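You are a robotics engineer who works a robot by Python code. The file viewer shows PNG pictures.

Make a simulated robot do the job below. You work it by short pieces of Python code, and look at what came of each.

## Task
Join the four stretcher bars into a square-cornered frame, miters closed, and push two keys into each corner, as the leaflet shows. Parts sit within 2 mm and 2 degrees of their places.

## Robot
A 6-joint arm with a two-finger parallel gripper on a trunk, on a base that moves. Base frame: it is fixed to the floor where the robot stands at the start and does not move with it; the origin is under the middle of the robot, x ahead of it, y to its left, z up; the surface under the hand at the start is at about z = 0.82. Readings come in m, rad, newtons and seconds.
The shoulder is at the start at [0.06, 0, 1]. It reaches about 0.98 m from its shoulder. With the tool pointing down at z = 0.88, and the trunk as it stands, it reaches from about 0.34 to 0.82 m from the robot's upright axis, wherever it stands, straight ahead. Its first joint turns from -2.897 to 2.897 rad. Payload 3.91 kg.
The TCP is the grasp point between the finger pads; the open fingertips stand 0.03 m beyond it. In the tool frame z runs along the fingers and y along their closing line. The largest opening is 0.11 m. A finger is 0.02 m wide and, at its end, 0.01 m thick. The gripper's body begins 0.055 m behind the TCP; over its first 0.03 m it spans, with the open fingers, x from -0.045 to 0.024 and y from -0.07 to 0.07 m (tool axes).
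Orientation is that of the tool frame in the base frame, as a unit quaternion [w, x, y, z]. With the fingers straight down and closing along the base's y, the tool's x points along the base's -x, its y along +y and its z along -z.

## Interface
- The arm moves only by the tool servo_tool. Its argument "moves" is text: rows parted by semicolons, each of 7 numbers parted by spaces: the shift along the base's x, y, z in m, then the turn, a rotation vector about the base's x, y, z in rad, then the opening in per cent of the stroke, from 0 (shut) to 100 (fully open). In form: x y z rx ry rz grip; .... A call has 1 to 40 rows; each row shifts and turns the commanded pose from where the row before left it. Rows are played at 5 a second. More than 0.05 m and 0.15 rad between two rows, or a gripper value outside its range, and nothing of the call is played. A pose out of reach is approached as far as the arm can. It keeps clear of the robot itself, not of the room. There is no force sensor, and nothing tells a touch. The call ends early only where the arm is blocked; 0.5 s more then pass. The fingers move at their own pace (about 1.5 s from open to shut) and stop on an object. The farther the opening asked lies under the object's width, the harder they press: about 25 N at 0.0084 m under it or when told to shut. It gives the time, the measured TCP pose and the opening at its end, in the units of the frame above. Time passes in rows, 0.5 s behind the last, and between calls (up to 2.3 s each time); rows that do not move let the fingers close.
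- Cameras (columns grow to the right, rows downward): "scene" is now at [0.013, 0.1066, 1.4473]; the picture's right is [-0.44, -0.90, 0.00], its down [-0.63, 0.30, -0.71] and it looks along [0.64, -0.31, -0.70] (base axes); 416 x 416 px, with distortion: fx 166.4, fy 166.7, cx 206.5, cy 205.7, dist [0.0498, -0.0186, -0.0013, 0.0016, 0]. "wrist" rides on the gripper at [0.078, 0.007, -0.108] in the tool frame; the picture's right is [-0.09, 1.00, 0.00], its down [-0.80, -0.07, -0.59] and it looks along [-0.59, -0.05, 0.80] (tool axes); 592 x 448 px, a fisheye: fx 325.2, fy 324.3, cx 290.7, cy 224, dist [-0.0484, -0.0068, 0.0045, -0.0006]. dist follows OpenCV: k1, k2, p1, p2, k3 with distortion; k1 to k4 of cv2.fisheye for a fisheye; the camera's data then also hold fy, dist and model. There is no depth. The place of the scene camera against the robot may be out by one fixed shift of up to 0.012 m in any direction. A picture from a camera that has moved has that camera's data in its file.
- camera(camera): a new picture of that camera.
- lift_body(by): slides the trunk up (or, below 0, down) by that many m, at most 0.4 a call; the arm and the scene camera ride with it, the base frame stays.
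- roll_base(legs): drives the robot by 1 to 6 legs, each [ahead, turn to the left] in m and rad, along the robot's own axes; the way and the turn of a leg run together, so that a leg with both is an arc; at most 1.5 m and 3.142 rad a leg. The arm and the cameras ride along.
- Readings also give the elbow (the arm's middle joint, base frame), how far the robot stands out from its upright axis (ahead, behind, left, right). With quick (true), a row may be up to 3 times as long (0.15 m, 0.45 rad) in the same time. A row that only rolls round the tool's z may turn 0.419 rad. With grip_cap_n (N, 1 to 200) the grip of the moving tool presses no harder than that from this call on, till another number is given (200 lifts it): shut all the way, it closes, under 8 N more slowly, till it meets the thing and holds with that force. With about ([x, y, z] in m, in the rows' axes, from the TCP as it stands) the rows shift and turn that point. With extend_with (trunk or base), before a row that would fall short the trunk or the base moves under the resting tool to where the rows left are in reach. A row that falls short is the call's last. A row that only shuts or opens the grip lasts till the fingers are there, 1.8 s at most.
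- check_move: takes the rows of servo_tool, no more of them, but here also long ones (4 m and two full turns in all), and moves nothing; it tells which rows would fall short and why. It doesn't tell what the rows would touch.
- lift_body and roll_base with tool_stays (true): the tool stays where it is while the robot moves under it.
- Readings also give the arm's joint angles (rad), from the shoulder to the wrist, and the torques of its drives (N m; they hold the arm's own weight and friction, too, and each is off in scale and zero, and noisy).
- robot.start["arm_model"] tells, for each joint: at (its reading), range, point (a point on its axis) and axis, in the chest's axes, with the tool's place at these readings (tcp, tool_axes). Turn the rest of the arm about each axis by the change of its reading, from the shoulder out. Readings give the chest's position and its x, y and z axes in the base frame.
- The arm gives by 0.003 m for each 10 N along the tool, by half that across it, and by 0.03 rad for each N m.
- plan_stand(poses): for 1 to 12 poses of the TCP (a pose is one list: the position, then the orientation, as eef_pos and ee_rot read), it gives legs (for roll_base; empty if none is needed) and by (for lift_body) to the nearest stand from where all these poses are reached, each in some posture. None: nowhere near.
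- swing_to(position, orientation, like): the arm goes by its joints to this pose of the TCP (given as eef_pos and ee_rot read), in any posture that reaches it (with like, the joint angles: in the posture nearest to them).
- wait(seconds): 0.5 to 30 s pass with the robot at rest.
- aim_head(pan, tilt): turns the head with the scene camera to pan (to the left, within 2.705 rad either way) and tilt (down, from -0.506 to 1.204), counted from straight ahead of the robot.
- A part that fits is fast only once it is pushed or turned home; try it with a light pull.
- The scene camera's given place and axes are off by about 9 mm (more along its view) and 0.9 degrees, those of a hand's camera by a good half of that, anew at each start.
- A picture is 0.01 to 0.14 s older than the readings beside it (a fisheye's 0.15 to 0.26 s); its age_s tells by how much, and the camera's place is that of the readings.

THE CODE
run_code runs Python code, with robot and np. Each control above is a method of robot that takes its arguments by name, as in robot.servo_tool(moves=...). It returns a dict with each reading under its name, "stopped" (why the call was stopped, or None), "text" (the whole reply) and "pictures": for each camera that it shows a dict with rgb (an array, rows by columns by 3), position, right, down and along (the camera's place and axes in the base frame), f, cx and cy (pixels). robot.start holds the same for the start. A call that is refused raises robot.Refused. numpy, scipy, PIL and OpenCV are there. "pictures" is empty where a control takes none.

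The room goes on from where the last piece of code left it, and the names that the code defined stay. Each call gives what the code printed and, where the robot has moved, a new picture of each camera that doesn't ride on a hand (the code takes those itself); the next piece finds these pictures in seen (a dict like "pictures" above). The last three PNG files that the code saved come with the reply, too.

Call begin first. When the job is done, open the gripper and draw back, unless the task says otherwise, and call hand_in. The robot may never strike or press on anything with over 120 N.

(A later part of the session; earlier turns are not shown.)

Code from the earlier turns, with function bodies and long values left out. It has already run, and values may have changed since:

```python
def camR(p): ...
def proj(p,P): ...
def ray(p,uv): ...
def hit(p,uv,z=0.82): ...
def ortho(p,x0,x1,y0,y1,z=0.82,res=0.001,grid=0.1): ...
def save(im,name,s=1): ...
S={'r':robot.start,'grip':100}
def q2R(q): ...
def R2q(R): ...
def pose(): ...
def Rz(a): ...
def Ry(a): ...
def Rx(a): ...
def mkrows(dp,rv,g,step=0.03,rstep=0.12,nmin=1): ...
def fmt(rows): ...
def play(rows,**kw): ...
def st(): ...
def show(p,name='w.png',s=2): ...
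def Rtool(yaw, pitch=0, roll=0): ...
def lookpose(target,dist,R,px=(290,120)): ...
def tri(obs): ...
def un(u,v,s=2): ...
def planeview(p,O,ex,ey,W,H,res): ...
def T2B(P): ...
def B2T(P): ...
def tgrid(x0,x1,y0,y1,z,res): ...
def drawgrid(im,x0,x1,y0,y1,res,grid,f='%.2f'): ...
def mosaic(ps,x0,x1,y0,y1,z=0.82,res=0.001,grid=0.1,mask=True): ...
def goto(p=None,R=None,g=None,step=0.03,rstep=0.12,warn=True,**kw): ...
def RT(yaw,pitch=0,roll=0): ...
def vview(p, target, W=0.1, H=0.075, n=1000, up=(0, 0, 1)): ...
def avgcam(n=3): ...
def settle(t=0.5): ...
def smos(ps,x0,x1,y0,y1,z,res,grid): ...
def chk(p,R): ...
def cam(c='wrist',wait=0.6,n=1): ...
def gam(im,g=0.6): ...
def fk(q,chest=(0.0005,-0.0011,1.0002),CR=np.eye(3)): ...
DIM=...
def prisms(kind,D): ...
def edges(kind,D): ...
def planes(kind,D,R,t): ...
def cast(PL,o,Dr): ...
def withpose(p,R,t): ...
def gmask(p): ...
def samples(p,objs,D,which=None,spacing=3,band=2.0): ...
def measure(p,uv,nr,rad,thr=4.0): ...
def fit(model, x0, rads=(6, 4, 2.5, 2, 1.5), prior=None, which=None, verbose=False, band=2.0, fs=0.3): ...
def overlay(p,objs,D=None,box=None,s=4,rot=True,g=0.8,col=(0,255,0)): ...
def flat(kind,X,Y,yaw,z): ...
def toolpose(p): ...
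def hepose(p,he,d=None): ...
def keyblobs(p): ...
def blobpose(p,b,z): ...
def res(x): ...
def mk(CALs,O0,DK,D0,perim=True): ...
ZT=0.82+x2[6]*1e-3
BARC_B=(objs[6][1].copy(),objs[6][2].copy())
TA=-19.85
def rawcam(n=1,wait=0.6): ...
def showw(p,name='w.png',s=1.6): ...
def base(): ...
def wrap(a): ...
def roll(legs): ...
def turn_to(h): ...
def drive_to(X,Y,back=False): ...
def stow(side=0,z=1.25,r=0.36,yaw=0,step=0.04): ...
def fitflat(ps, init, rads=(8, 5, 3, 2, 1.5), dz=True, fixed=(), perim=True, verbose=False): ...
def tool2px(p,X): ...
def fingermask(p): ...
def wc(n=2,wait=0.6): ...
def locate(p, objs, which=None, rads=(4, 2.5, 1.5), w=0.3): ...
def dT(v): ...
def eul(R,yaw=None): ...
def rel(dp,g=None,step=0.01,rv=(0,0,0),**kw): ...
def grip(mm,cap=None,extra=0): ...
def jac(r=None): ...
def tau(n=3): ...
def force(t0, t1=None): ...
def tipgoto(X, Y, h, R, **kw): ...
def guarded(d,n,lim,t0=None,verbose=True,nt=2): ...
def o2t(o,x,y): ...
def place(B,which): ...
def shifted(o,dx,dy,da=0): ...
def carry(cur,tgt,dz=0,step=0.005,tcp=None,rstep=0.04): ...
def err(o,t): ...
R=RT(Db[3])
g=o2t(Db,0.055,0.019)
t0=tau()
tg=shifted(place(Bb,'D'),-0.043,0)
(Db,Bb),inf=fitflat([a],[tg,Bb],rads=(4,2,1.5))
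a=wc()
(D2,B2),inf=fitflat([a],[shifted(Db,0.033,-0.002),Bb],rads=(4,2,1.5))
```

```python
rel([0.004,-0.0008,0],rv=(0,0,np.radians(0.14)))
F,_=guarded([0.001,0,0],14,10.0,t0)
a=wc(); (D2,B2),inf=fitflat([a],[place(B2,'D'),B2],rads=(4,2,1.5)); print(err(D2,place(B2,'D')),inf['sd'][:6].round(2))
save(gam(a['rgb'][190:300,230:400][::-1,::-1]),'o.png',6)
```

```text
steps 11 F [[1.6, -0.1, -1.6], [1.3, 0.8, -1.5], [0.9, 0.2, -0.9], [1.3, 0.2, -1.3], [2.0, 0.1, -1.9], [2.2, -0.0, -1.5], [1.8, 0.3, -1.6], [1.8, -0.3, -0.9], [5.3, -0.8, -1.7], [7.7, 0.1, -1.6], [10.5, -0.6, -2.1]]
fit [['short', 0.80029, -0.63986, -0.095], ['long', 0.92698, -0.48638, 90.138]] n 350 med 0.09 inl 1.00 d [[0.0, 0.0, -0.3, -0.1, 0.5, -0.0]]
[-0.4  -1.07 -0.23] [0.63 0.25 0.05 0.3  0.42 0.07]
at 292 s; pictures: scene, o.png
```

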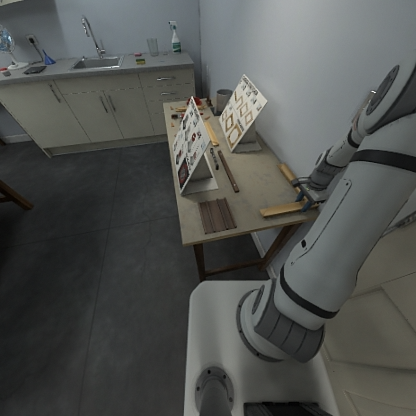

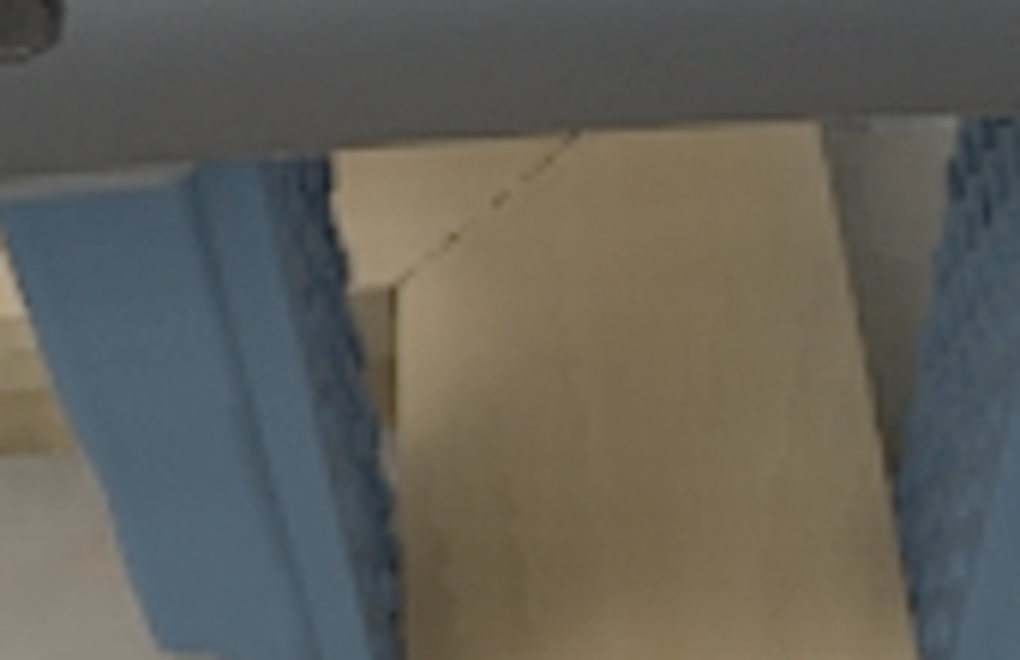

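```python
F,_=guarded([-0.002,0,0],5,6.0,t0)
a=wc(); (D3,B3),inf=fitflat([a],[shifted(D2,-0.007,0),shifted(B2,-0.004,0)],rads=(8,4,2,1.5)); print(err(D3,place(B3,'D')))
save(gam(a['rgb'][190:300,230:400][::-1,::-1]),'o.png',5)
```

```text
steps 5 F [[4.8, 1.0, -1.7], [-0.5, -0.1, -1.0], [-1.4, 0.2, -0.2], [-1.3, -0.4, -0.6], [-1.4, -0.3, -1.3]]
fit [['short', 0.79363, -0.63946, 0.26], ['long', 0.92631, -0.48698, 90.12]] n 346 med 0.09 inl 1.00 d [[-0.0, 0.0, -0.6, -0.0, 0.4, 0.0]]
[-6.34 -0.1   0.14]
at 300 s; pictures: scene, o.png
```

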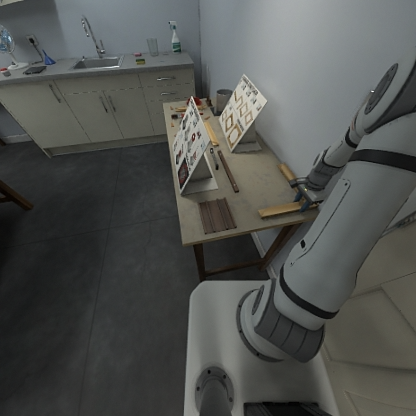

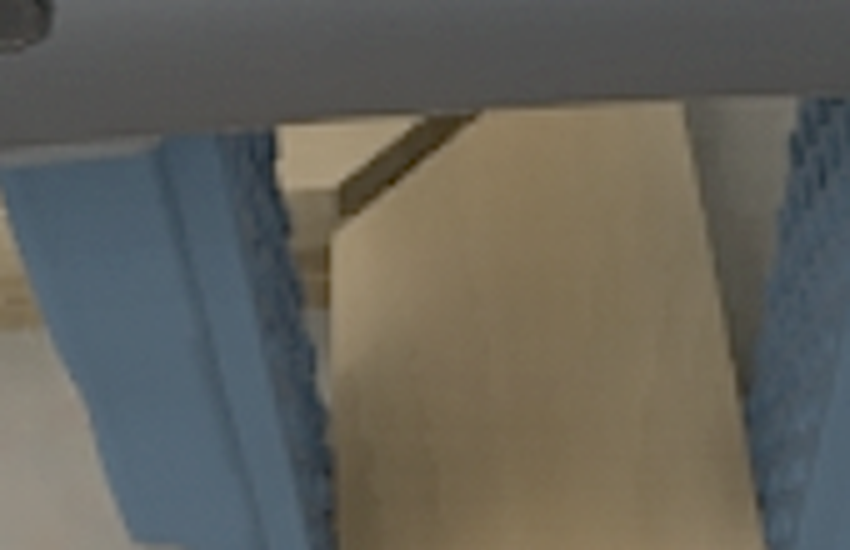

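```python
rel([0.004,0,0])
F,_=guarded([0.001,0,0],18,27.0,t0)
a=wc(); (D2,B2),inf=fitflat([a],[place(B2,'D'),B2],rads=(4,2,1.5)); print(err(D2,place(B2,'D')),inf['sd'][:6].round(2)); st()
i1=gam(a['rgb'][190:300,230:400][::-1,::-1])
F,_=guarded([-0.002,0,0],9,6.0,t0)
a=wc(); (D3,B3),inf=fitflat([a],[shifted(D2,-0.007,0),shifted(B2,-0.004,0)],rads=(8,4,2,1.5)); print(err(D3,place(B3,'D')))
save(np.hstack([i1,gam(a['rgb'][190:300,230:400][::-1,::-1])]),'o.png',4)
```

```text
steps 18 F [[1.5, 0.1, -1.1], [1.5, 0.0, -0.8], [0.3, 0.1, -0.4], [3.0, 0.5, -1.3], [6.6, 0.2, -1.8], [9.9, -0.7, -1.8], [12.6, -1.6, -2.1], [12.8, -1.6, -2.2], [15.5, -2.5, -2.0], [19.0, -1.0, -2.8], [22.3, -1.5, -2.9], [24.9, -2.1, -3.2], [24.0, -2.2, -2.2], [25.2, -2.0, -0.8], [25.1, -2.2, -0.2], [25.0, -1.9, -0.5], [25.3, -2.0, -0.4], [25.7, -2.2, -1.0]]
fit [['short', 0.80342, -0.63881, -0.312], ['long', 0.9269, -0.48634, 90.165]] n 338 med 0.09 inl 1.00 d [[-0.0, 0.0, -0.8, -0.2, 0.5, 0.0]]
[ 2.74 -0.01 -0.48] [16.42  0.26  0.06  0.36 49.95  0.07]
t 326.1 p [ 0.5995 -0.8756  0.8555] eul [ -0.25   1.47 -19.7 ] open 0.0378 q [0.55, 0.524, 0.0, 1.951, 0.024, 0.689, 0.791] tau [12.3, -22.82, 0.15, -12.45, -2.56, -3.97, -0.05]
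steps 1 F [[19.5, 0.3, -0.3]]
fit [['short', 0.80031, -0.63883, -0.322], ['long', 0.92682, -0.47522, 90.215]] n 343 med 0.09 inl 1.00 d [[-0.0, -0.0, -0.7, -0.1, 0.3, -0.0]]
[ -0.46 -11.03  -0.54]
at 328 s; pictures: scene, o.png
```

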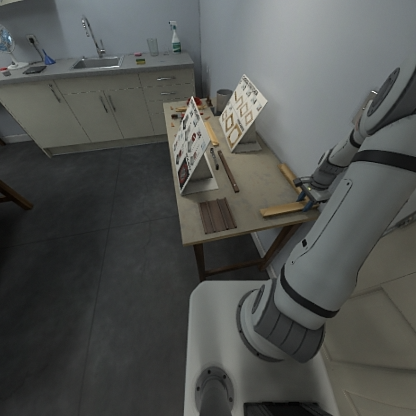

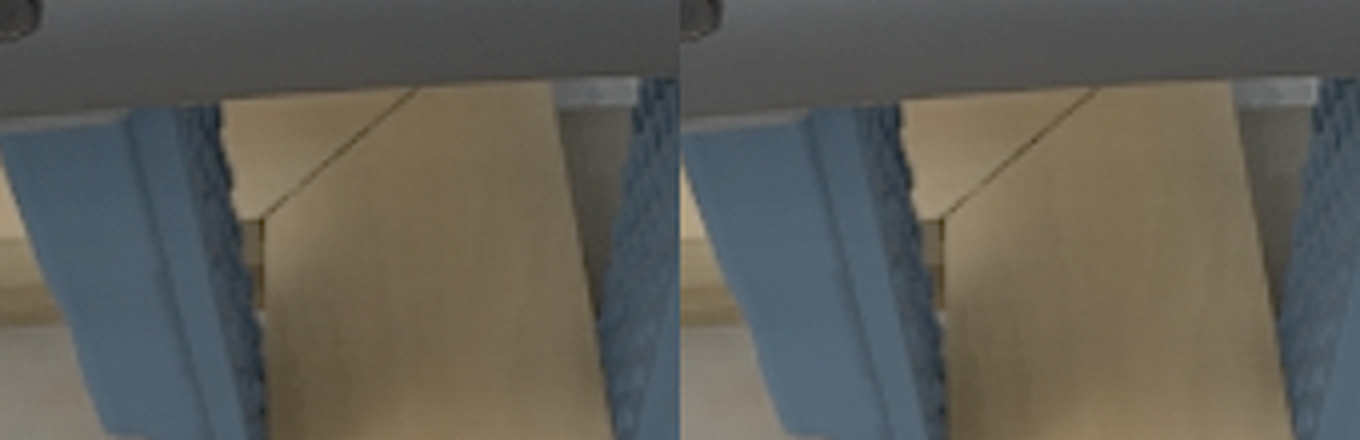

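```python
rel([-0.005,0,0]); print(force(t0).round(1))
F,_=guarded([-0.002,0,0],3,6.0,t0)
a=wc(); (D3,B3),inf=fitflat([a],[shifted(place(B2,'D'),-0.005,0),shifted(B2,-0.003,0)],rads=(8,4,2,1.5)); print(err(D3,place(B3,'D')))
save(gam(a['rgb'][190:300,230:400][::-1,::-1]),'o.png',4)
```

```text
[3.8 1.3 1.6]
steps 3 F [[0.3, -0.0, 2.7], [0.3, 0.3, 2.6], [-0.2, -0.1, 3.0]]
fit [['short', 0.79614, -0.6374, 0.146], ['long', 0.92686, -0.48749, 90.2]] n 345 med 0.10 inl 1.00 d [[-0.0, 0.0, -0.0, -0.1, 0.5, 0.0]]
[-4.58  2.65 -0.05]
at 335 s; pictures: scene, o.png
```

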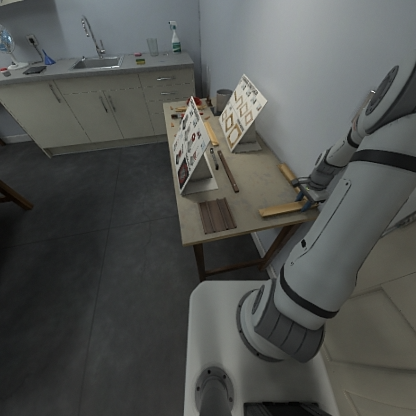

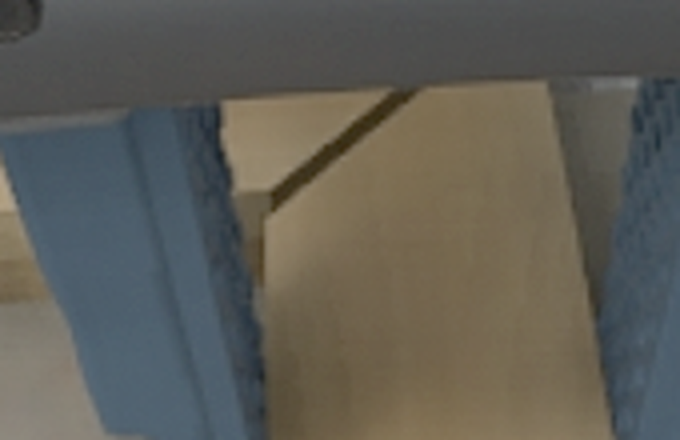

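```python
rel([0,0,-0.0008]); grip(60); rel([0,0,0.03]); grip(110)
goto(T2B([0.845,-0.62,0.905]),RT(0,0)); a=wc()
goto(T2B([0.80,-0.60,0.93]),RT(-45,0)); b=wc()
(Db,Bb),inf=fitflat([a,b],[D3,B3],rads=(5,3,2,1.5)); print(err(Db,place(Bb,'D')))
save(overlay(inf['ps'][0],inf['objs'],box=(180,420,130,300),s=5),'o.png')
```

```text
fit [['short', 0.79663, -0.63875, 0.103], ['long', 0.92733, -0.48645, 90.238]] n 1068 med 0.09 inl 0.98 d [[-0.1, -0.5, -0.7, -0.7, 0.7, -0.2], [0.1, 0.5, -0.8, 0.1, 0.9, 0.4]]
[-4.67  0.34 -0.13]
at 342 s; pictures: scene, o.png
```

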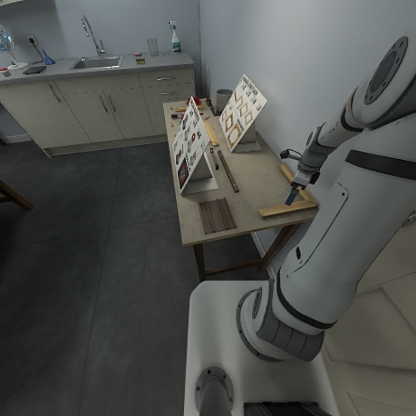

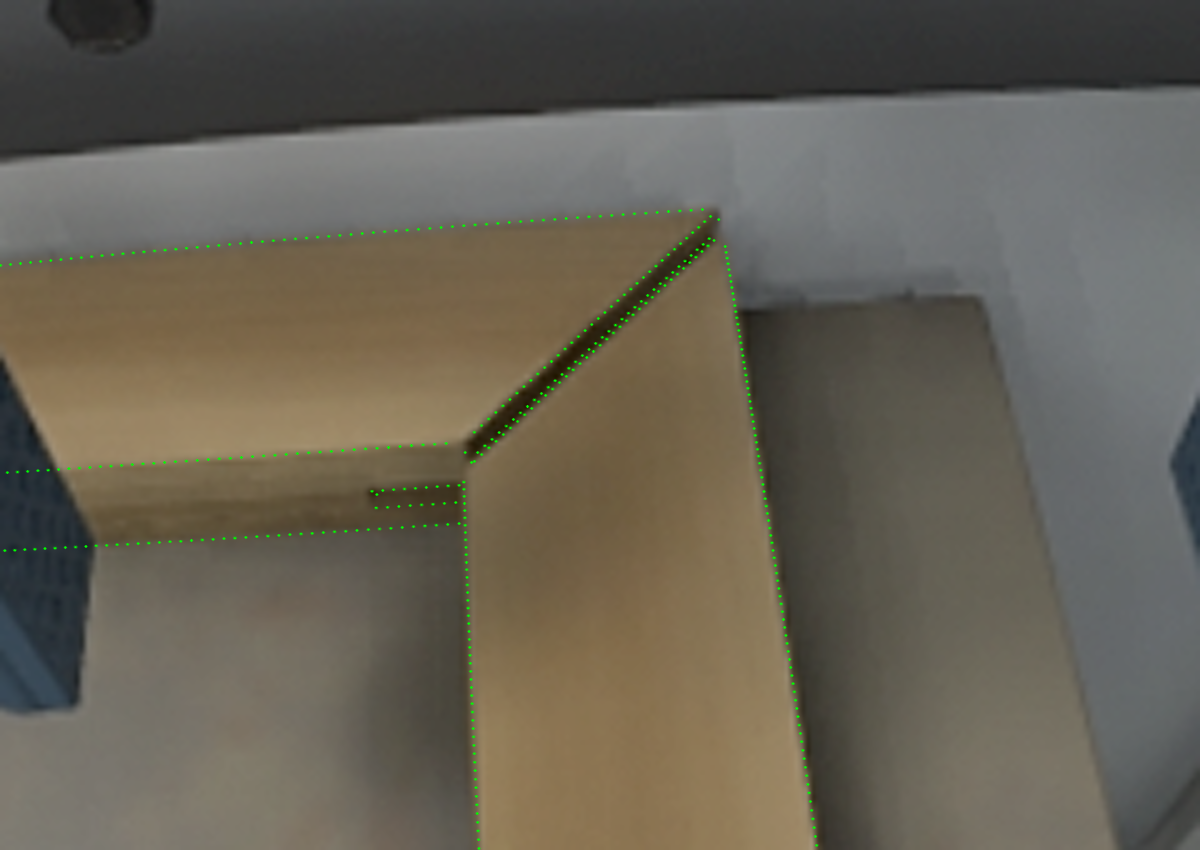

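```python
def jointview(a): return gam(a['rgb'][170:300,230:400][::-1,::-1])
grip(58); g=o2t(Db,0.062,0.019); R=RT(Db[3])
tipgoto(*g,0.05,R); tipgoto(*g,0.005,R,step=0.01); t0=tau()
print(grip(0,extra=2)); print(force(t0).round(1))
a=wc(); (D2,B2),inf=fitflat([a],[Db,Bb],rads=(3,2,1.5)); e=err(D2,place(Bb,'D')); print(e,err(D2,place(B2,'D'))); I=[jointview(a)]
rel([0.002,0.0006,-0.0003])
F,_=guarded([0.001,0.0,0],6,3.5,t0); a=wc(); I.append(jointview(a))
F,_=guarded([0.001,0.0003,0],8,18,t0); a=wc(); I.append(jointview(a))
save(np.hstack(I),'o.png',2.7)
```

```text
0.0375
[ 0.1 -0.2 -0.5]
fit [['short', 0.79598, -0.63785, 0.11], ['long', 0.92668, -0.48579, 90.183]] n 375 med 0.09 inl 1.00 d [[0.0, -0.0, -0.3, -0.1, 0.5, -0.0]]
[-5.32  1.25 -0.13] [-4.52  0.46 -0.07]
steps 4 F [[-0.4, -0.4, -0.1], [0.7, 0.2, -1.2], [2.5, 0.6, -1.2], [4.4, 2.1, -1.4]]
steps 6 F [[6.2, 2.2, -1.0], [10.7, 2.8, -2.1], [10.8, 2.3, -1.9], [13.7, 1.8, -2.1], [16.9, 1.2, -2.5], [20.0, 3.0, -3.3]]
at 367 s; pictures: scene, o.png
```

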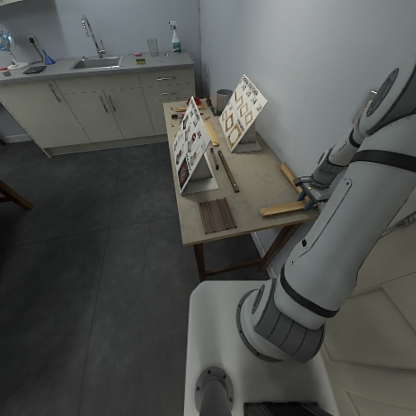

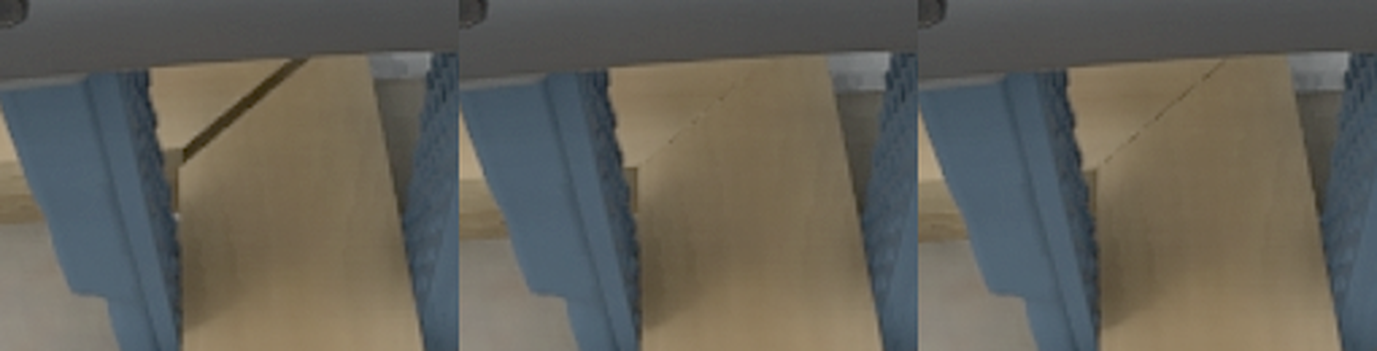

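```python
rel([-0.006,-0.0012,0],step=0.002); print(force(t0).round(1)); a=wc(); I=[jointview(a)]
F,_=guarded([-0.0015,0,0],3,6.0,t0); a=wc(); I.append(jointview(a))
save(np.hstack(I),'o.png',3)
(D3,B3),inf=fitflat([a],[shifted(place(B2,'D'),-0.003,0),B2],rads=(8,4,2,1.5)); print(err(D3,place(B3,'D')))
```

```text
[ 4.1 -0.6 -0.4]
steps 3 F [[0.3, 0.1, -0.6], [0.4, 0.1, -1.0], [0.2, 0.1, -0.6]]
fit [['short', 0.79778, -0.63669, -0.163], ['long', 0.92754, -0.48516, 90.052]] n 374 med 0.09 inl 1.00 d [[-0.0, -0.0, -0.5, -0.1, 0.3, 0.0]]
[-3.24  0.69 -0.22]
at 375 s; pictures: scene, o.png
```

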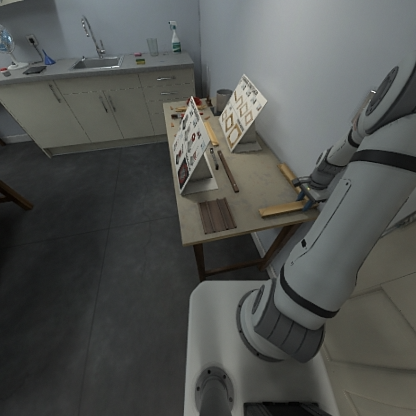

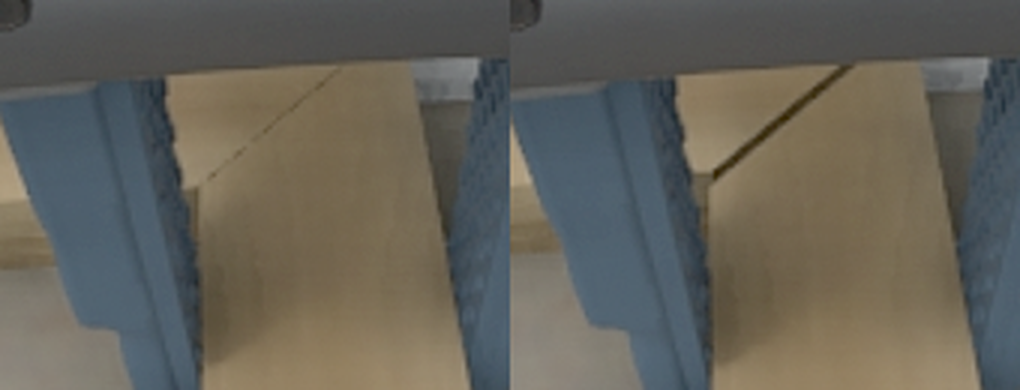

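```python
rel([0.001,-0.0003,0],rv=(0,0,np.radians(0.25)))
F,_=guarded([0.0008,0.0,0],6,3.5,t0)
grip(52); rel([-0.001,0,0.03]); grip(110)
goto(T2B([0.845,-0.62,0.905]),RT(0,0)); a=wc()
goto(T2B([0.80,-0.58,0.95]),RT(-45,0)); b=wc()
(Db,Bb),inf=fitflat([a,b],[place(B3,'D'),B3],rads=(4,3,2,1.5)); print(err(Db,place(Bb,'D')))
save(gam(a['rgb'][130:300,180:420][::-1,::-1]),'o.png',3)
```

```text
steps 4 F [[0.6, 0.0, -0.6], [-0.2, -0.1, -0.1], [0.6, -0.5, -0.1], [3.6, -0.8, -0.4]]
fit [['short', 0.80213, -0.638, -0.084], ['long', 0.9283, -0.48575, 90.125]] n 1049 med 0.08 inl 0.98 d [[-0.1, 0.2, -0.7, 0.5, 0.0, 0.2], [0.1, -0.2, -0.4, -0.5, 0.5, -0.2]]
[ 0.16  0.13 -0.21]
at 388 s; pictures: scene, o.png
```

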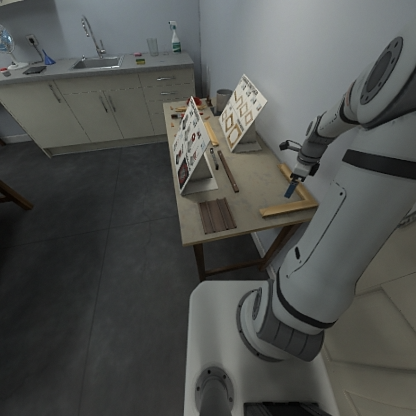

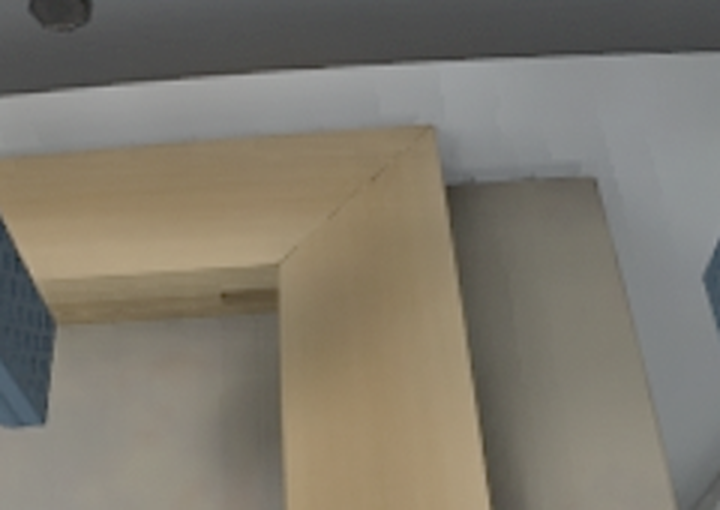

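```python
def leave(X,Y,h=0):
    stow(); roll([[-0.05,0]]); drive_to(-0.1,-1.08); drive_to(-0.1,Y); turn_to(h)
    if X>-0.095: roll([[float(X-base()[0]),0]])
    print('at',np.round(base(),3))
def comeback():
    stow(); x=base()[0]
    if x>-0.08: roll([[float(-0.1-x),0]])
    drive_to(-0.1,-1.08,back=True); drive_to(0.51,-1.08,back=True); turn_to(78); roll([[0.05,0]]); print('at',np.round(base(),3))
leave(-0.05,0.42)
goto(T2B([0.54,0.47,1.0]),RT(0)); a=wc(); showw(a)
Rb,tb=BARC_B; Cb=['short',*B2T(tb)[:2].tolist(),float(np.degrees(np.arctan2(Rb[1,0],Rb[0,0]))-TA)]; print(Cb)
(Cb,),inf=fitflat([a],[Cb])
```

```text
base [ -0.099  -1.087 180.737] [0.408, 0.26, 0.263, 0.263]
Traceback (most recent call last):
  File "code48", line 10, in <module>
    leave(-0.05,0.42)
    ~~~~~^^^^^^^^^^^^
  File "code48", line 3, in leave
    stow(); roll([[-0.05,0]]); drive_to(-0.1,-1.08); drive_to(-0.1,Y); turn_to(h)
                                                     ~~~~~~~~^^^^^^^^
  File "code25", line 24, in drive_to
    turn_to(a+180 if back else a); roll([[float(-d if back else d),0]]); print('base',np.round(base(),3),S['r']['stands out'])
                                   ~~~~^^^^^^^^^^^^^^^^^^^^^^^^^^^^^^^^
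  File "code25", line 17, in roll
    r=robot.roll_base(legs=legs); S['r']=r
Refused: 1.5066183875462693 is not a number from -1.5 to 1.5
at 410 s; pictures: scene
```

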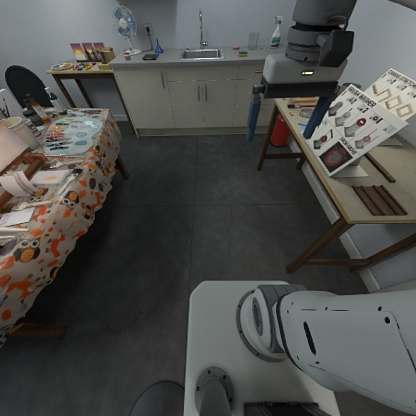

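```python
def drive_to(X,Y,back=False):
    for k in range(2):
        x,y,h=base(); d=np.hypot(X-x,Y-y); a=np.degrees(np.arctan2(Y-y,X-x))
        turn_to(a+180 if back else a); dd=d if d<1.2 else d/2
        roll([[float(-dd if back else dd),0]])
        if d<1.2: break
drive_to(-0.1,0.42); turn_to(0); roll([[0.05,0]]); print(base())
goto(T2B([0.54,0.47,1.0]),RT(0)); a=wc(); showw(a)
Rb,tb=BARC_B; Cb=['short',*B2T(tb)[:2].tolist(),float(np.degrees(np.arctan2(Rb[1,0],Rb[0,0]))-TA)]; print(Cb)
(Cb,),inf=fitflat([a],[Cb])
```

```text
(np.float64(-0.05365610880472524), np.float64(0.42928674797614647), np.float64(-0.08893127055264571))
['short', 0.54316238189936, 0.49937074167170004, 178.9255868146909]
fit [['short', 0.54246, 0.49827, 178.828]] n 175 med 0.08 inl 1.00 d [[0.0, 0.0, 0.2, -0.0, -0.1, -0.0]]
at 429 s; pictures: scene, w.png
```

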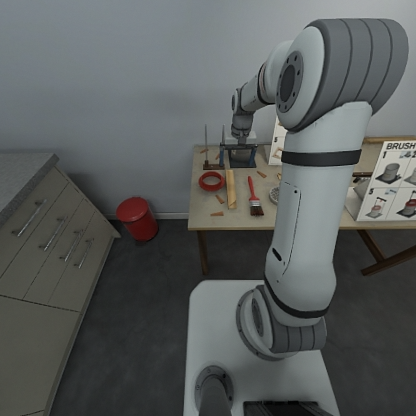

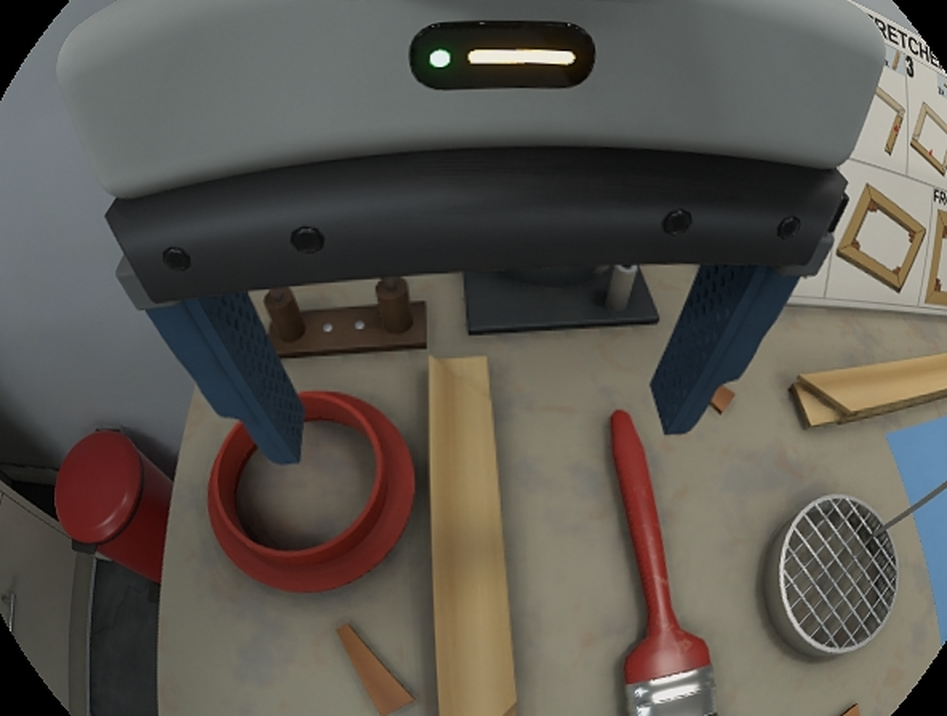

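```python
goto(T2B([0.58,0.53,0.97]),RT(0)); a=wc()
im=mosaic([a],0.47,0.62,0.44,0.60,z=ZT+0.015,res=0.0003,grid=0.02)
save(im,'o.png')
```

```text
at 430 s; pictures: scene, o.png
```

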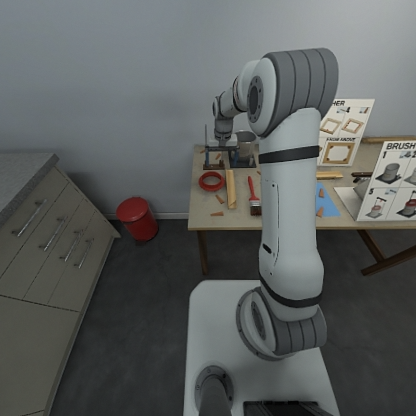

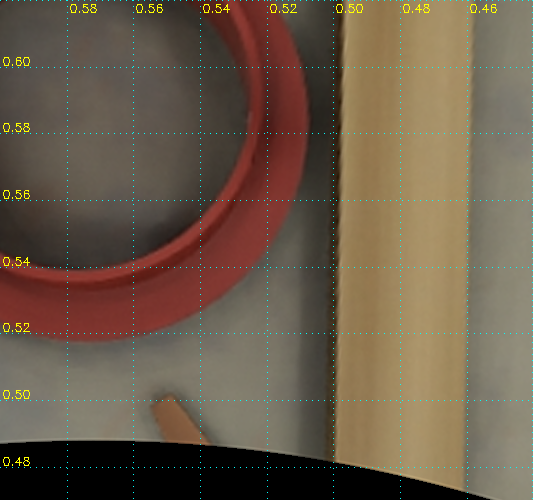

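```python
grip(49); g=o2t(Cb,0.017,0.019); R=RT(Cb[3]-180)
tipgoto(*g,0.05,R); settle(); tipgoto(*g,0.03,R); a=wc(); (C2,),inf=fitflat([a],[Cb],rads=(5,3,1.5)); assert np.abs(err(C2,Cb)).max()<3
tipgoto(*g,0.004,R,step=0.008); t0=tau()
print(grip(0,extra=2)); print(force(t0).round(1)); settle(); pg,Rg=pose()
INH=dict(x=0.017,h=pg[2]-ZT)
rel([0,0,0.03],step=0.01); print(force(t0).round(1)); rel([-0.03,0,0.1],step=0.02); a=wc(); showw(a,s=1)
comeback(); st()
```

```text
fit [['short', 0.54344, 0.49907, 178.886]] n 200 med 0.11 inl 1.00 d [[-0.0, -0.0, -0.3, -0.0, 0.0, 0.0]]
0.0375
[-0.5  0.  -0.4]
[0.2 0.1 0.2]
at [ 0.524 -1.033 78.578]
t 479.3 p [ 0.3268 -0.8439  1.2491] eul [ 0.1  -0.06 58.25] open 0.0375 q [0.014, -0.265, 0.0, 1.778, 0.003, 1.627, -0.007] tau [0.17, -6.2, -0.02, -9.15, -0.03, 0.07, 0.1]
at 479 s; pictures: scene, w.png
```

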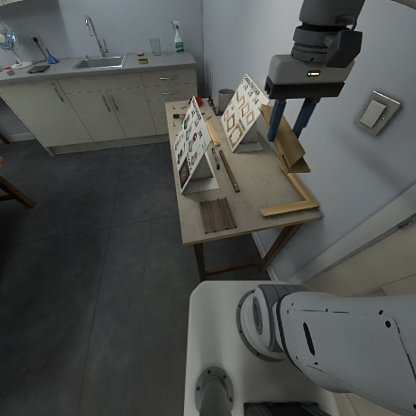

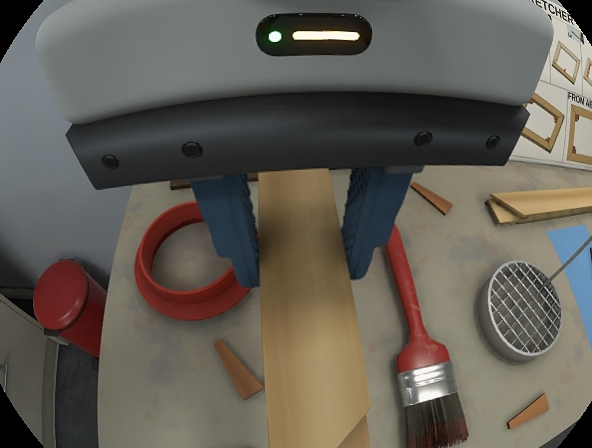

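```python
def inhand_flat(kind,x,y,flip):
    # planar pose of a bar gripped at object point (x,y); flip: object yaw minus tool yaw
    p,R=pose(); yaw=eul(R)[2]+flip; q=B2T(p+R[:,2]*0.02)[:2]-Rz(yaw)[:2,:2]@np.array([x,y]); return [kind,float(q[0]),float(q[1]),float(wrap(yaw))]
tg=shifted(place(Bb,'C'),-0.043,0); g=o2t(tg,0.017,0.019); print(tg,g)
goto(T2B([0.70,-0.5,1.15]),RT(20)); goto(T2B([0.72,g[1],1.05]),RT(tg[3]-180)); a=wc()
goto(T2B([*g,ZT+INH['h']+0.04]),RT(tg[3]-180),step=0.02); b=wc(); showw(b)
cur=inhand_flat('short',0.017,0.019,180); print(cur)
(C2,),inf=fitflat([b],[cur+[0.04]],rads=(5,3,1.5))
save(mosaic([a,b],0.58,0.72,-0.55,-0.25,z=ZT+0.01,res=0.0004,grid=0.02),'o.png')
```

```text
['short', 0.7583073382233484, -0.3339266934769103, -179.875] [ 0.7413 -0.353 ]
['short', 0.7565102065647223, -0.3320485631901006, -179.9602360894118]
fit [['short', 0.75745, -0.33227, -179.873, 0.04]] n 129 med 0.08 inl 0.97 d [[-0.0, 0.0, 0.0, -0.0, 0.0, 0.0]]
at 487 s; pictures: scene, w.png, o.png
```

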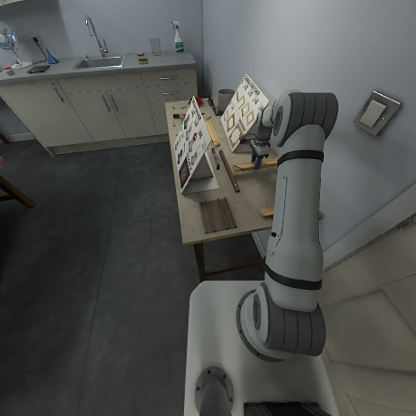

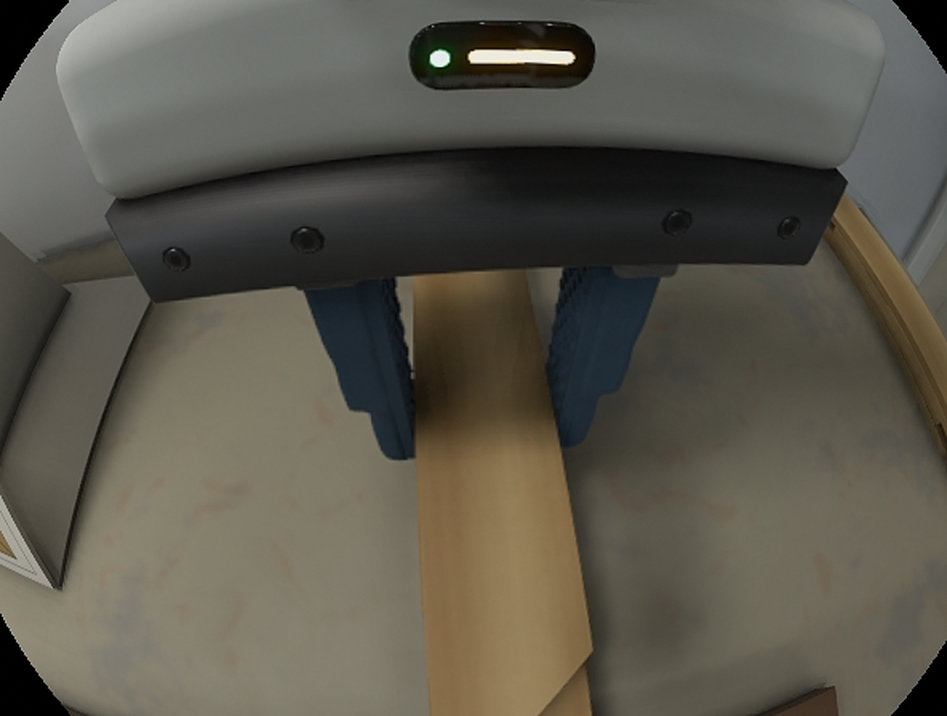

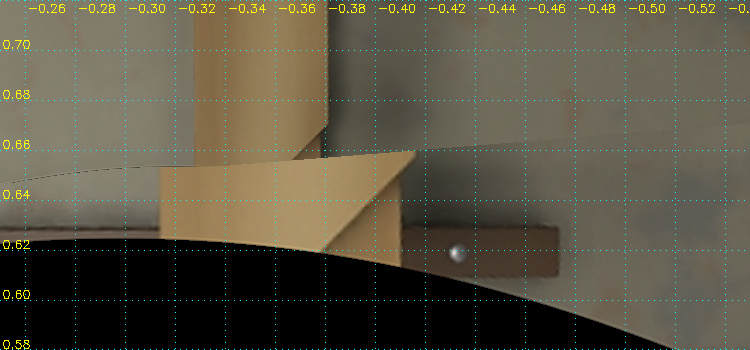

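```python
rel([0.0025,-0.001,-0.016],step=0.006); t0=tau()
F,_=guarded([0,0,-0.002],14,1.8,t0,nt=1); print((pose()[0][2]-ZT-INH['h'])*1e3)
```

```text
steps 12 F [[0.0, 0.2, 0.1], [-0.1, -0.0, 0.0], [-0.1, 0.1, 0.1], [0.1, 0.0, -0.2], [-0.1, -0.1, -0.0], [0.1, 0.0, -0.3], [-0.2, 0.0, -0.1], [-0.0, 0.1, 0.3], [-0.2, 0.1, -0.2], [-0.1, -0.3, 0.3], [-0.2, 0.0, 0.1], [0.8, 0.7, -4.0]]
-0.49999999999994493
at 502 s; pictures: scene
```

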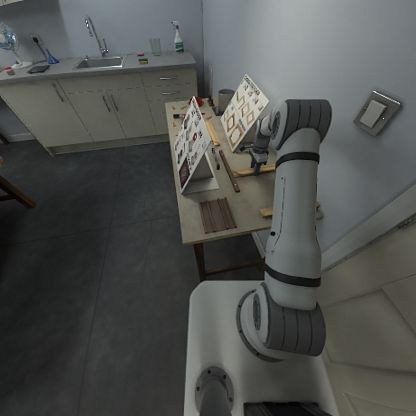

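```python
grip(56); rel([0,0,0.035]); grip(110)
goto(T2B([0.845,-0.36,0.91]),RT(0,5)); a=wc()
goto(T2B([0.80,-0.48,1.0]),RT(0,0)); b=wc(); showw(b,s=1.3)
(Cb,Bb,Db),inf=fitflat([a,b],[shifted(C2,0.0025,-0.001)[:4],Bb,Db],rads=(5,3,2,1.5)); print('C',err(Cb,place(Bb,'C')),'D',err(Db,place(Bb,'D')))
```

```text
fit [['short', 0.75921, -0.33425, -179.851], ['long', 0.92734, -0.485, 90.156], ['short', 0.8013, -0.63765, -0.12]] n 1112 med 0.09 inl 0.99 d [[0.3, 0.3, 0.5, -0.1, -0.3, 0.4], [-0.3, -0.3, -0.7, -0.4, 0.7, -0.3]]
C [41.06  0.89 -0.01] D [ 0.21 -0.21 -0.28]
at 509 s; pictures: scene, w.png
```

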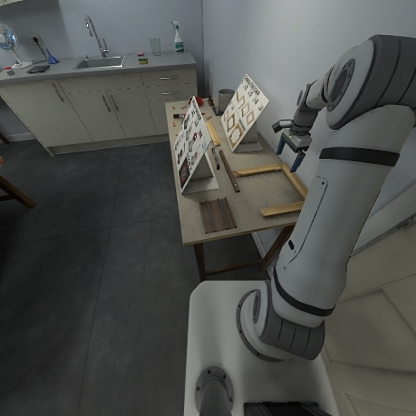

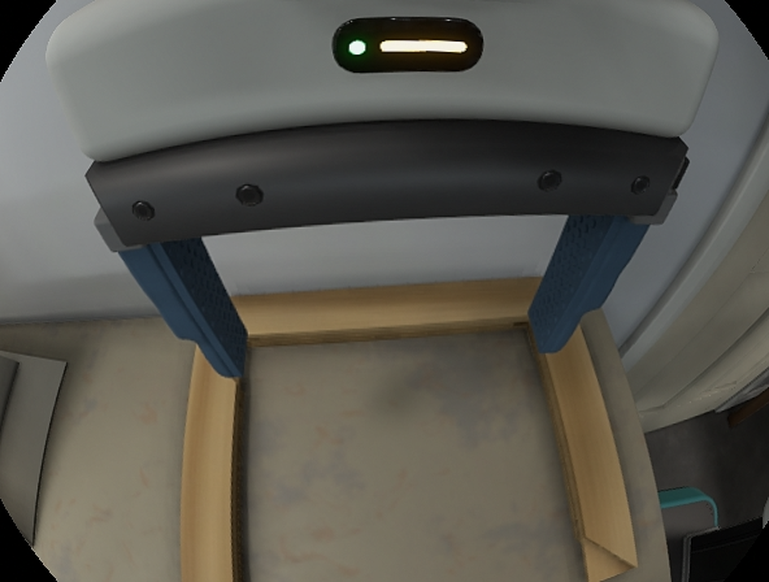

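```python
grip(54); g=o2t(Cb,-0.060,0.019); R=RT(Cb[3]-180)
tipgoto(*g,0.05,R); settle(); tipgoto(*g,0.03,R); settle(); tipgoto(*g,0.005,R,step=0.01); t0=tau()
print(grip(0,extra=2)); print(force(t0).round(1))
a=wc(); (C2,D2),inf=fitflat([a],[Cb,Db],rads=(3,2,1.5),fixed=inf['objs'][1:2]); print(err(C2,Cb),err(D2,Db))
rel([0,0.0006,-0.0004])
F,_=guarded([0.003,0,0],11,4.0,t0,nt=1)
a=wc(); (C2,B2),inf=fitflat([a],[shifted(Cb,0.033,0.0006),Bb],rads=(4,2,1.5)); print(err(C2,place(B2,'C')),inf['sd'][:6].round(2))
save(overlay(inf['ps'][0],inf['objs'],box=(180,350,190,300),s=6),'o.png')
```

```text
0.0379
[-0.1  0.   0.7]
fit [['short', 0.76039, -0.33463, -180.073], ['short', 0.80059, -0.63687, 0.144]] n 194 med 0.07 inl 0.99 d [[-0.0, -0.0, -0.1, 0.0, 0.1, 0.0]]
[-1.18  0.38 -0.22] [-0.71  0.78  0.26]
steps 11 F [[-0.4, -0.7, -0.4], [-0.0, -0.1, 1.2], [0.0, 0.2, 1.3], [-0.0, 0.2, 1.5], [-0.1, -0.2, 1.6], [-0.2, 0.1, 1.5], [-0.2, -0.1, 1.8], [-0.2, 0.1, 1.9], [0.2, -0.3, 2.4], [-0.1, -0.1, 2.0], [0.1, 0.2, 2.1]]
fit [['short', 0.7934, -0.33438, -180.021], ['long', 0.92805, -0.48459, 89.935]] n 309 med 0.07 inl 0.98 d [[-0.0, 0.0, -1.6, -0.6, -0.2, -0.0]]
[8.16 2.04 0.04] [0.53 0.25 0.07 0.32 0.36 0.08]
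at 532 s; pictures: scene, o.png
```

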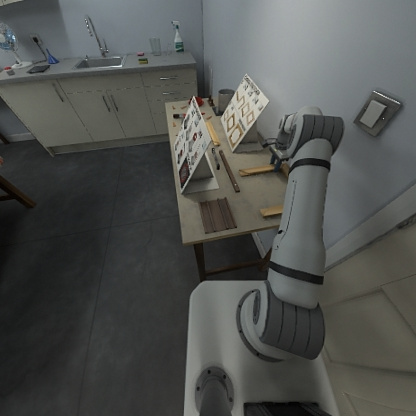

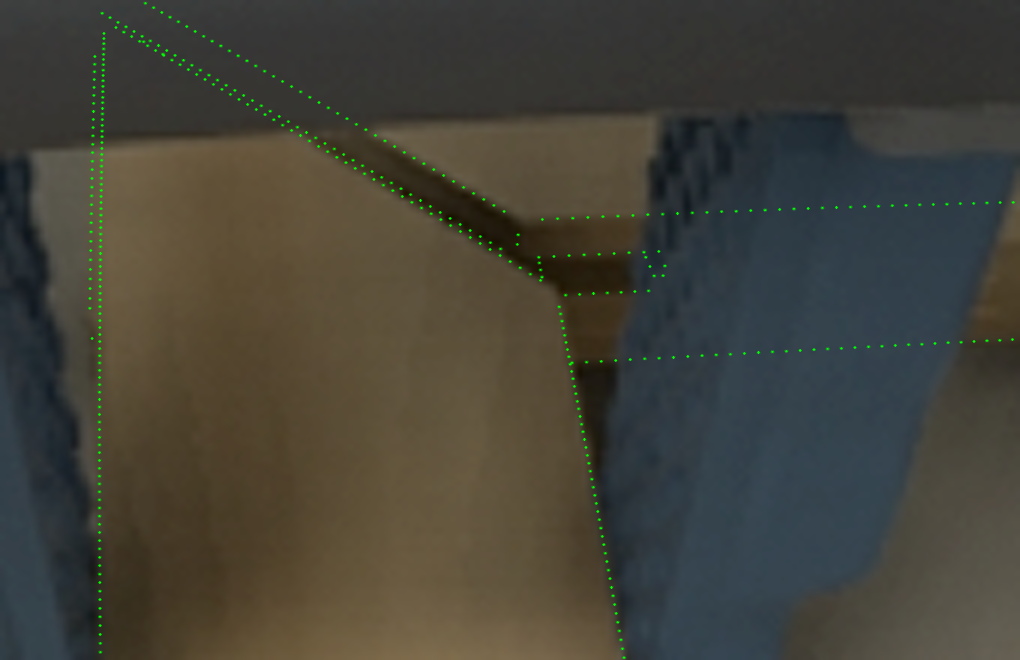

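```python
rel([0,0.0012,-0.0013]); print(force(t0).round(1))
a=wc(); (C2,B2),inf=fitflat([a],[shifted(C2,0,0.0012),B2],rads=(3,2,1.5)); print(err(C2,place(B2,'C')),inf['sd'][:6].round(2))
save(overlay(inf['ps'][0],inf['objs'],box=(200,330,200,290),s=6),'o.png')
```

```text
[ 0.3 -0.  -0.3]
fit [['short', 0.79228, -0.33267, -179.945], ['long', 0.92704, -0.48375, 90.064]] n 328 med 0.07 inl 0.99 d [[0.0, -0.0, -0.5, -0.2, 0.0, 0.0]]
[ 7.93  0.87 -0.01] [0.53 0.25 0.06 0.32 0.36 0.09]
at 534 s; pictures: scene, o.png
```

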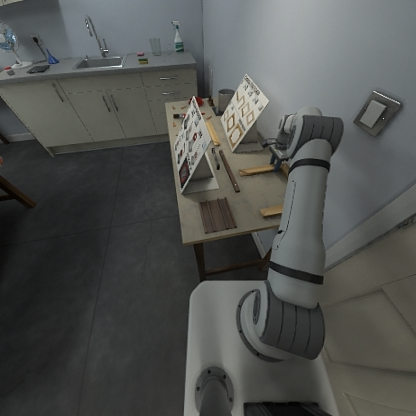

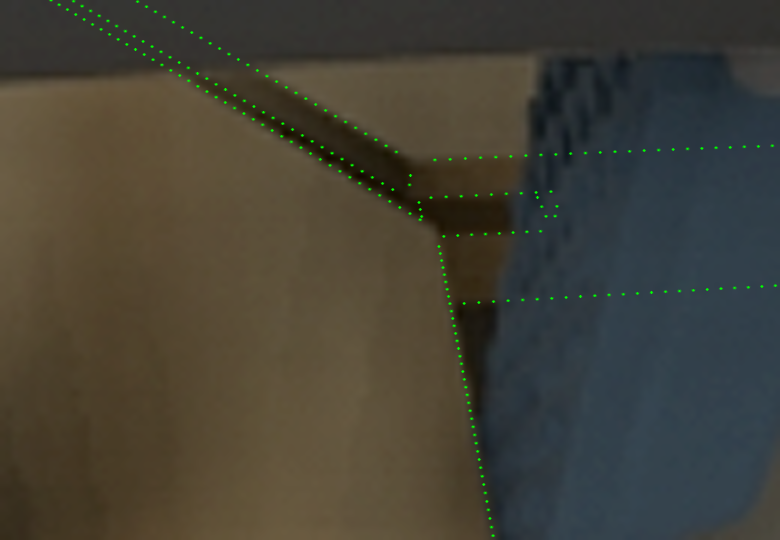

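```python
rel([0.003,0.0009,-0.0002])
F,_=guarded([0.0008,0,0],10,3.0,t0)
grip(52); rel([-0.001,0,0.03]); grip(110)
goto(T2B([0.845,-0.36,0.91]),RT(0,5)); a=wc()
goto(T2B([0.83,-0.48,1.0]),RT(0,0)); b=wc()
goto(T2B([0.845,-0.61,0.91]),RT(0,5)); c=wc()
(Cb,Bb,Db),inf=fitflat([a,b,c],[place(B2,'C'),B2,Db],rads=(4,3,2,1.5)); print('C',err(Cb,place(Bb,'C')),'D',err(Db,place(Bb,'D')))
save(np.hstack([gam(p['rgb'][130:300,180:420][::-1,::-1]) for p in(a,c)]),'o.png',2.5)
```

```text
steps 8 F [[0.1, -0.0, -0.1], [0.1, 0.4, -2.1], [1.7, -0.1, -2.3], [1.1, -0.2, -2.1], [0.1, 0.1, -0.1], [1.7, 0.3, -0.1], [3.0, 0.1, -0.0], [5.5, 0.2, -0.3]]
fit [['short', 0.79999, -0.33296, -179.689], ['long', 0.92747, -0.48501, 90.109], ['short', 0.80051, -0.63823, -0.147]] n 1551 med 0.09 inl 0.98 d [[-0.4, -0.2, -0.6, -0.4, 0.5, -0.5], [0.0, 0.5, -0.5, 1.0, 0.4, 0.2], [0.4, -0.3, -0.1, -0.5, 0.0, -0.5]]
C [ 0.53 -0.19  0.2 ] D [-0.59 -0.88 -0.26]
at 556 s; pictures: scene, o.png
```

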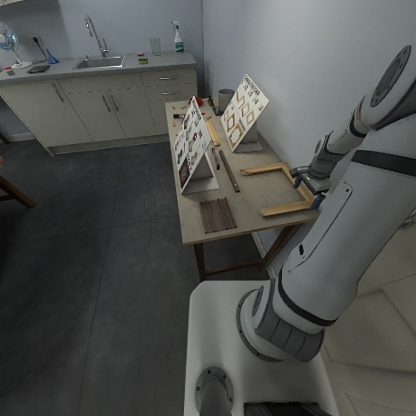

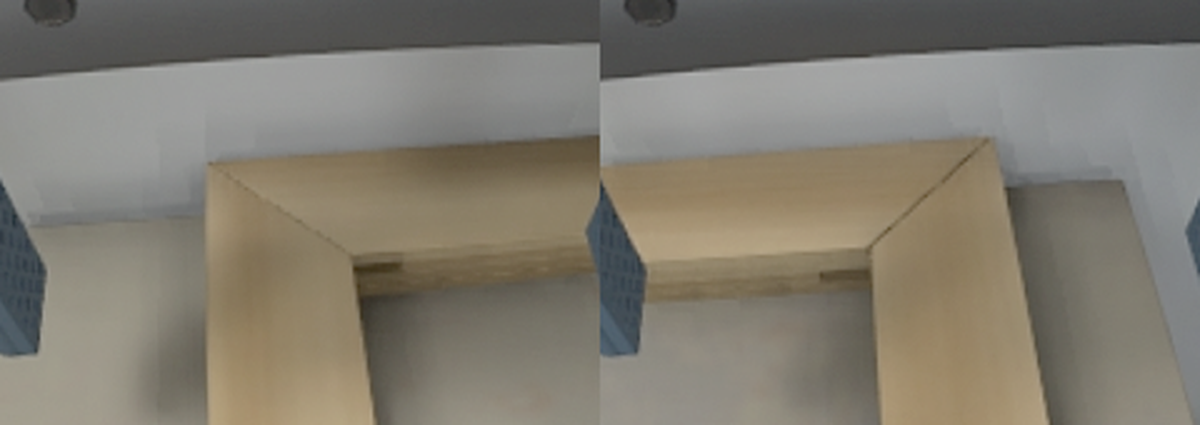

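```python
FR={'B':Bb,'C':Cb,'D':Db}
leave(-0.05,0.16)
goto(T2B([0.56,0.12,1.22]),RT(-60)); goto(T2B([0.60,0.09,1.02]),RT(-90)); a=wc(); showw(a,s=1.3)
(Ab,),inf=fitflat([a],[['long',0.623,0.085,90.8]],rads=(12,8,5,3,1.5))
save(overlay(inf['ps'][0],inf['objs'],s=2),'o.png')
```

```text
at [-0.05   0.158  0.369]
fit [['long', 0.63028, 0.08199, 90.699]] n 185 med 0.15 inl 1.00 d [[-0.0, 0.0, 0.0, -0.0, 0.0, 0.0]]
at 596 s; pictures: scene, w.png, o.png
```

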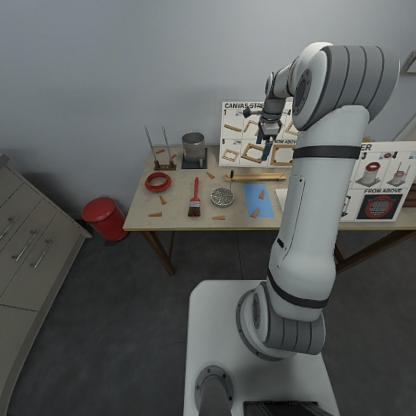

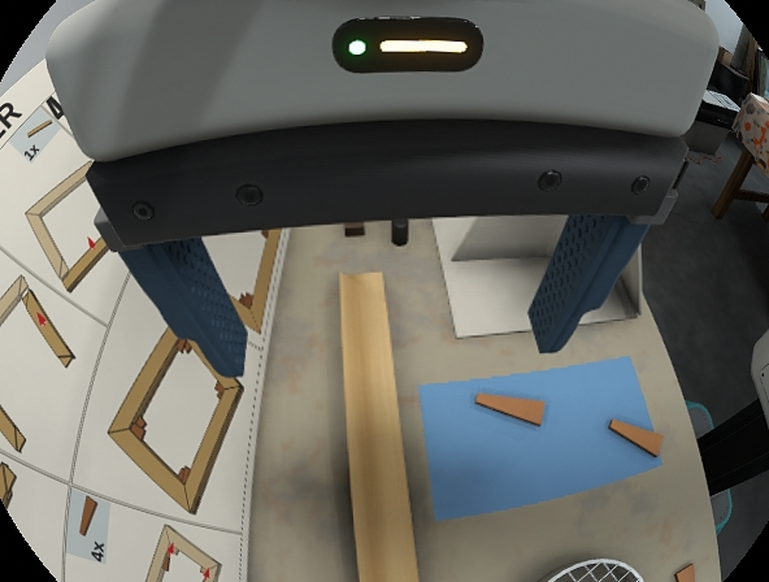

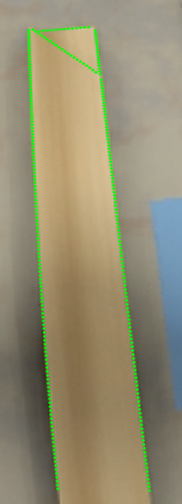

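```python
grip(54); g=o2t(Ab,0.012,0.019); R=RT(Ab[3]-180)
tipgoto(*g,0.06,R); settle(); tipgoto(*g,0.03,R); a=wc(); (A2,),inf=fitflat([a],[Ab],rads=(5,3,1.5)); assert np.abs(err(A2,Ab)[1:]).max()<3
g=o2t([A2[0],A2[1],Ab[2],A2[3]],0.012,0.019)
tipgoto(*g,0.004,R,step=0.008); t0=tau()
print(grip(0,extra=2)); print(force(t0).round(1)); settle(); pg,Rg=pose()
INH=dict(x=0.012,h=pg[2]-ZT)
rel([0,0,0.03],step=0.01); print(force(t0).round(1)); rel([0,0,0.1],step=0.02); a=wc(); showw(a,s=1)
comeback(); st()
```

```text
fit [['long', 0.63048, 0.08233, 90.694]] n 194 med 0.13 inl 1.00 d [[-0.0, -0.0, -0.6, -0.1, 0.0, 0.0]]
0.0374
[ 0.  -0.1  1. ]
[ 0.  -0.1  0.8]
at [ 0.528 -1.035 78.12 ]
t 645.9 p [ 0.3368 -0.8436  1.2504] eul [ 0.04 -0.16 58.05] open 0.0374 q [0.003, -0.26, 0.0, 1.772, 0.002, 1.627, 0.0] tau [0.13, -6.06, 0.25, -8.98, -0.01, 0.04, 0.01]
at 646 s; pictures: scene, w.png
```

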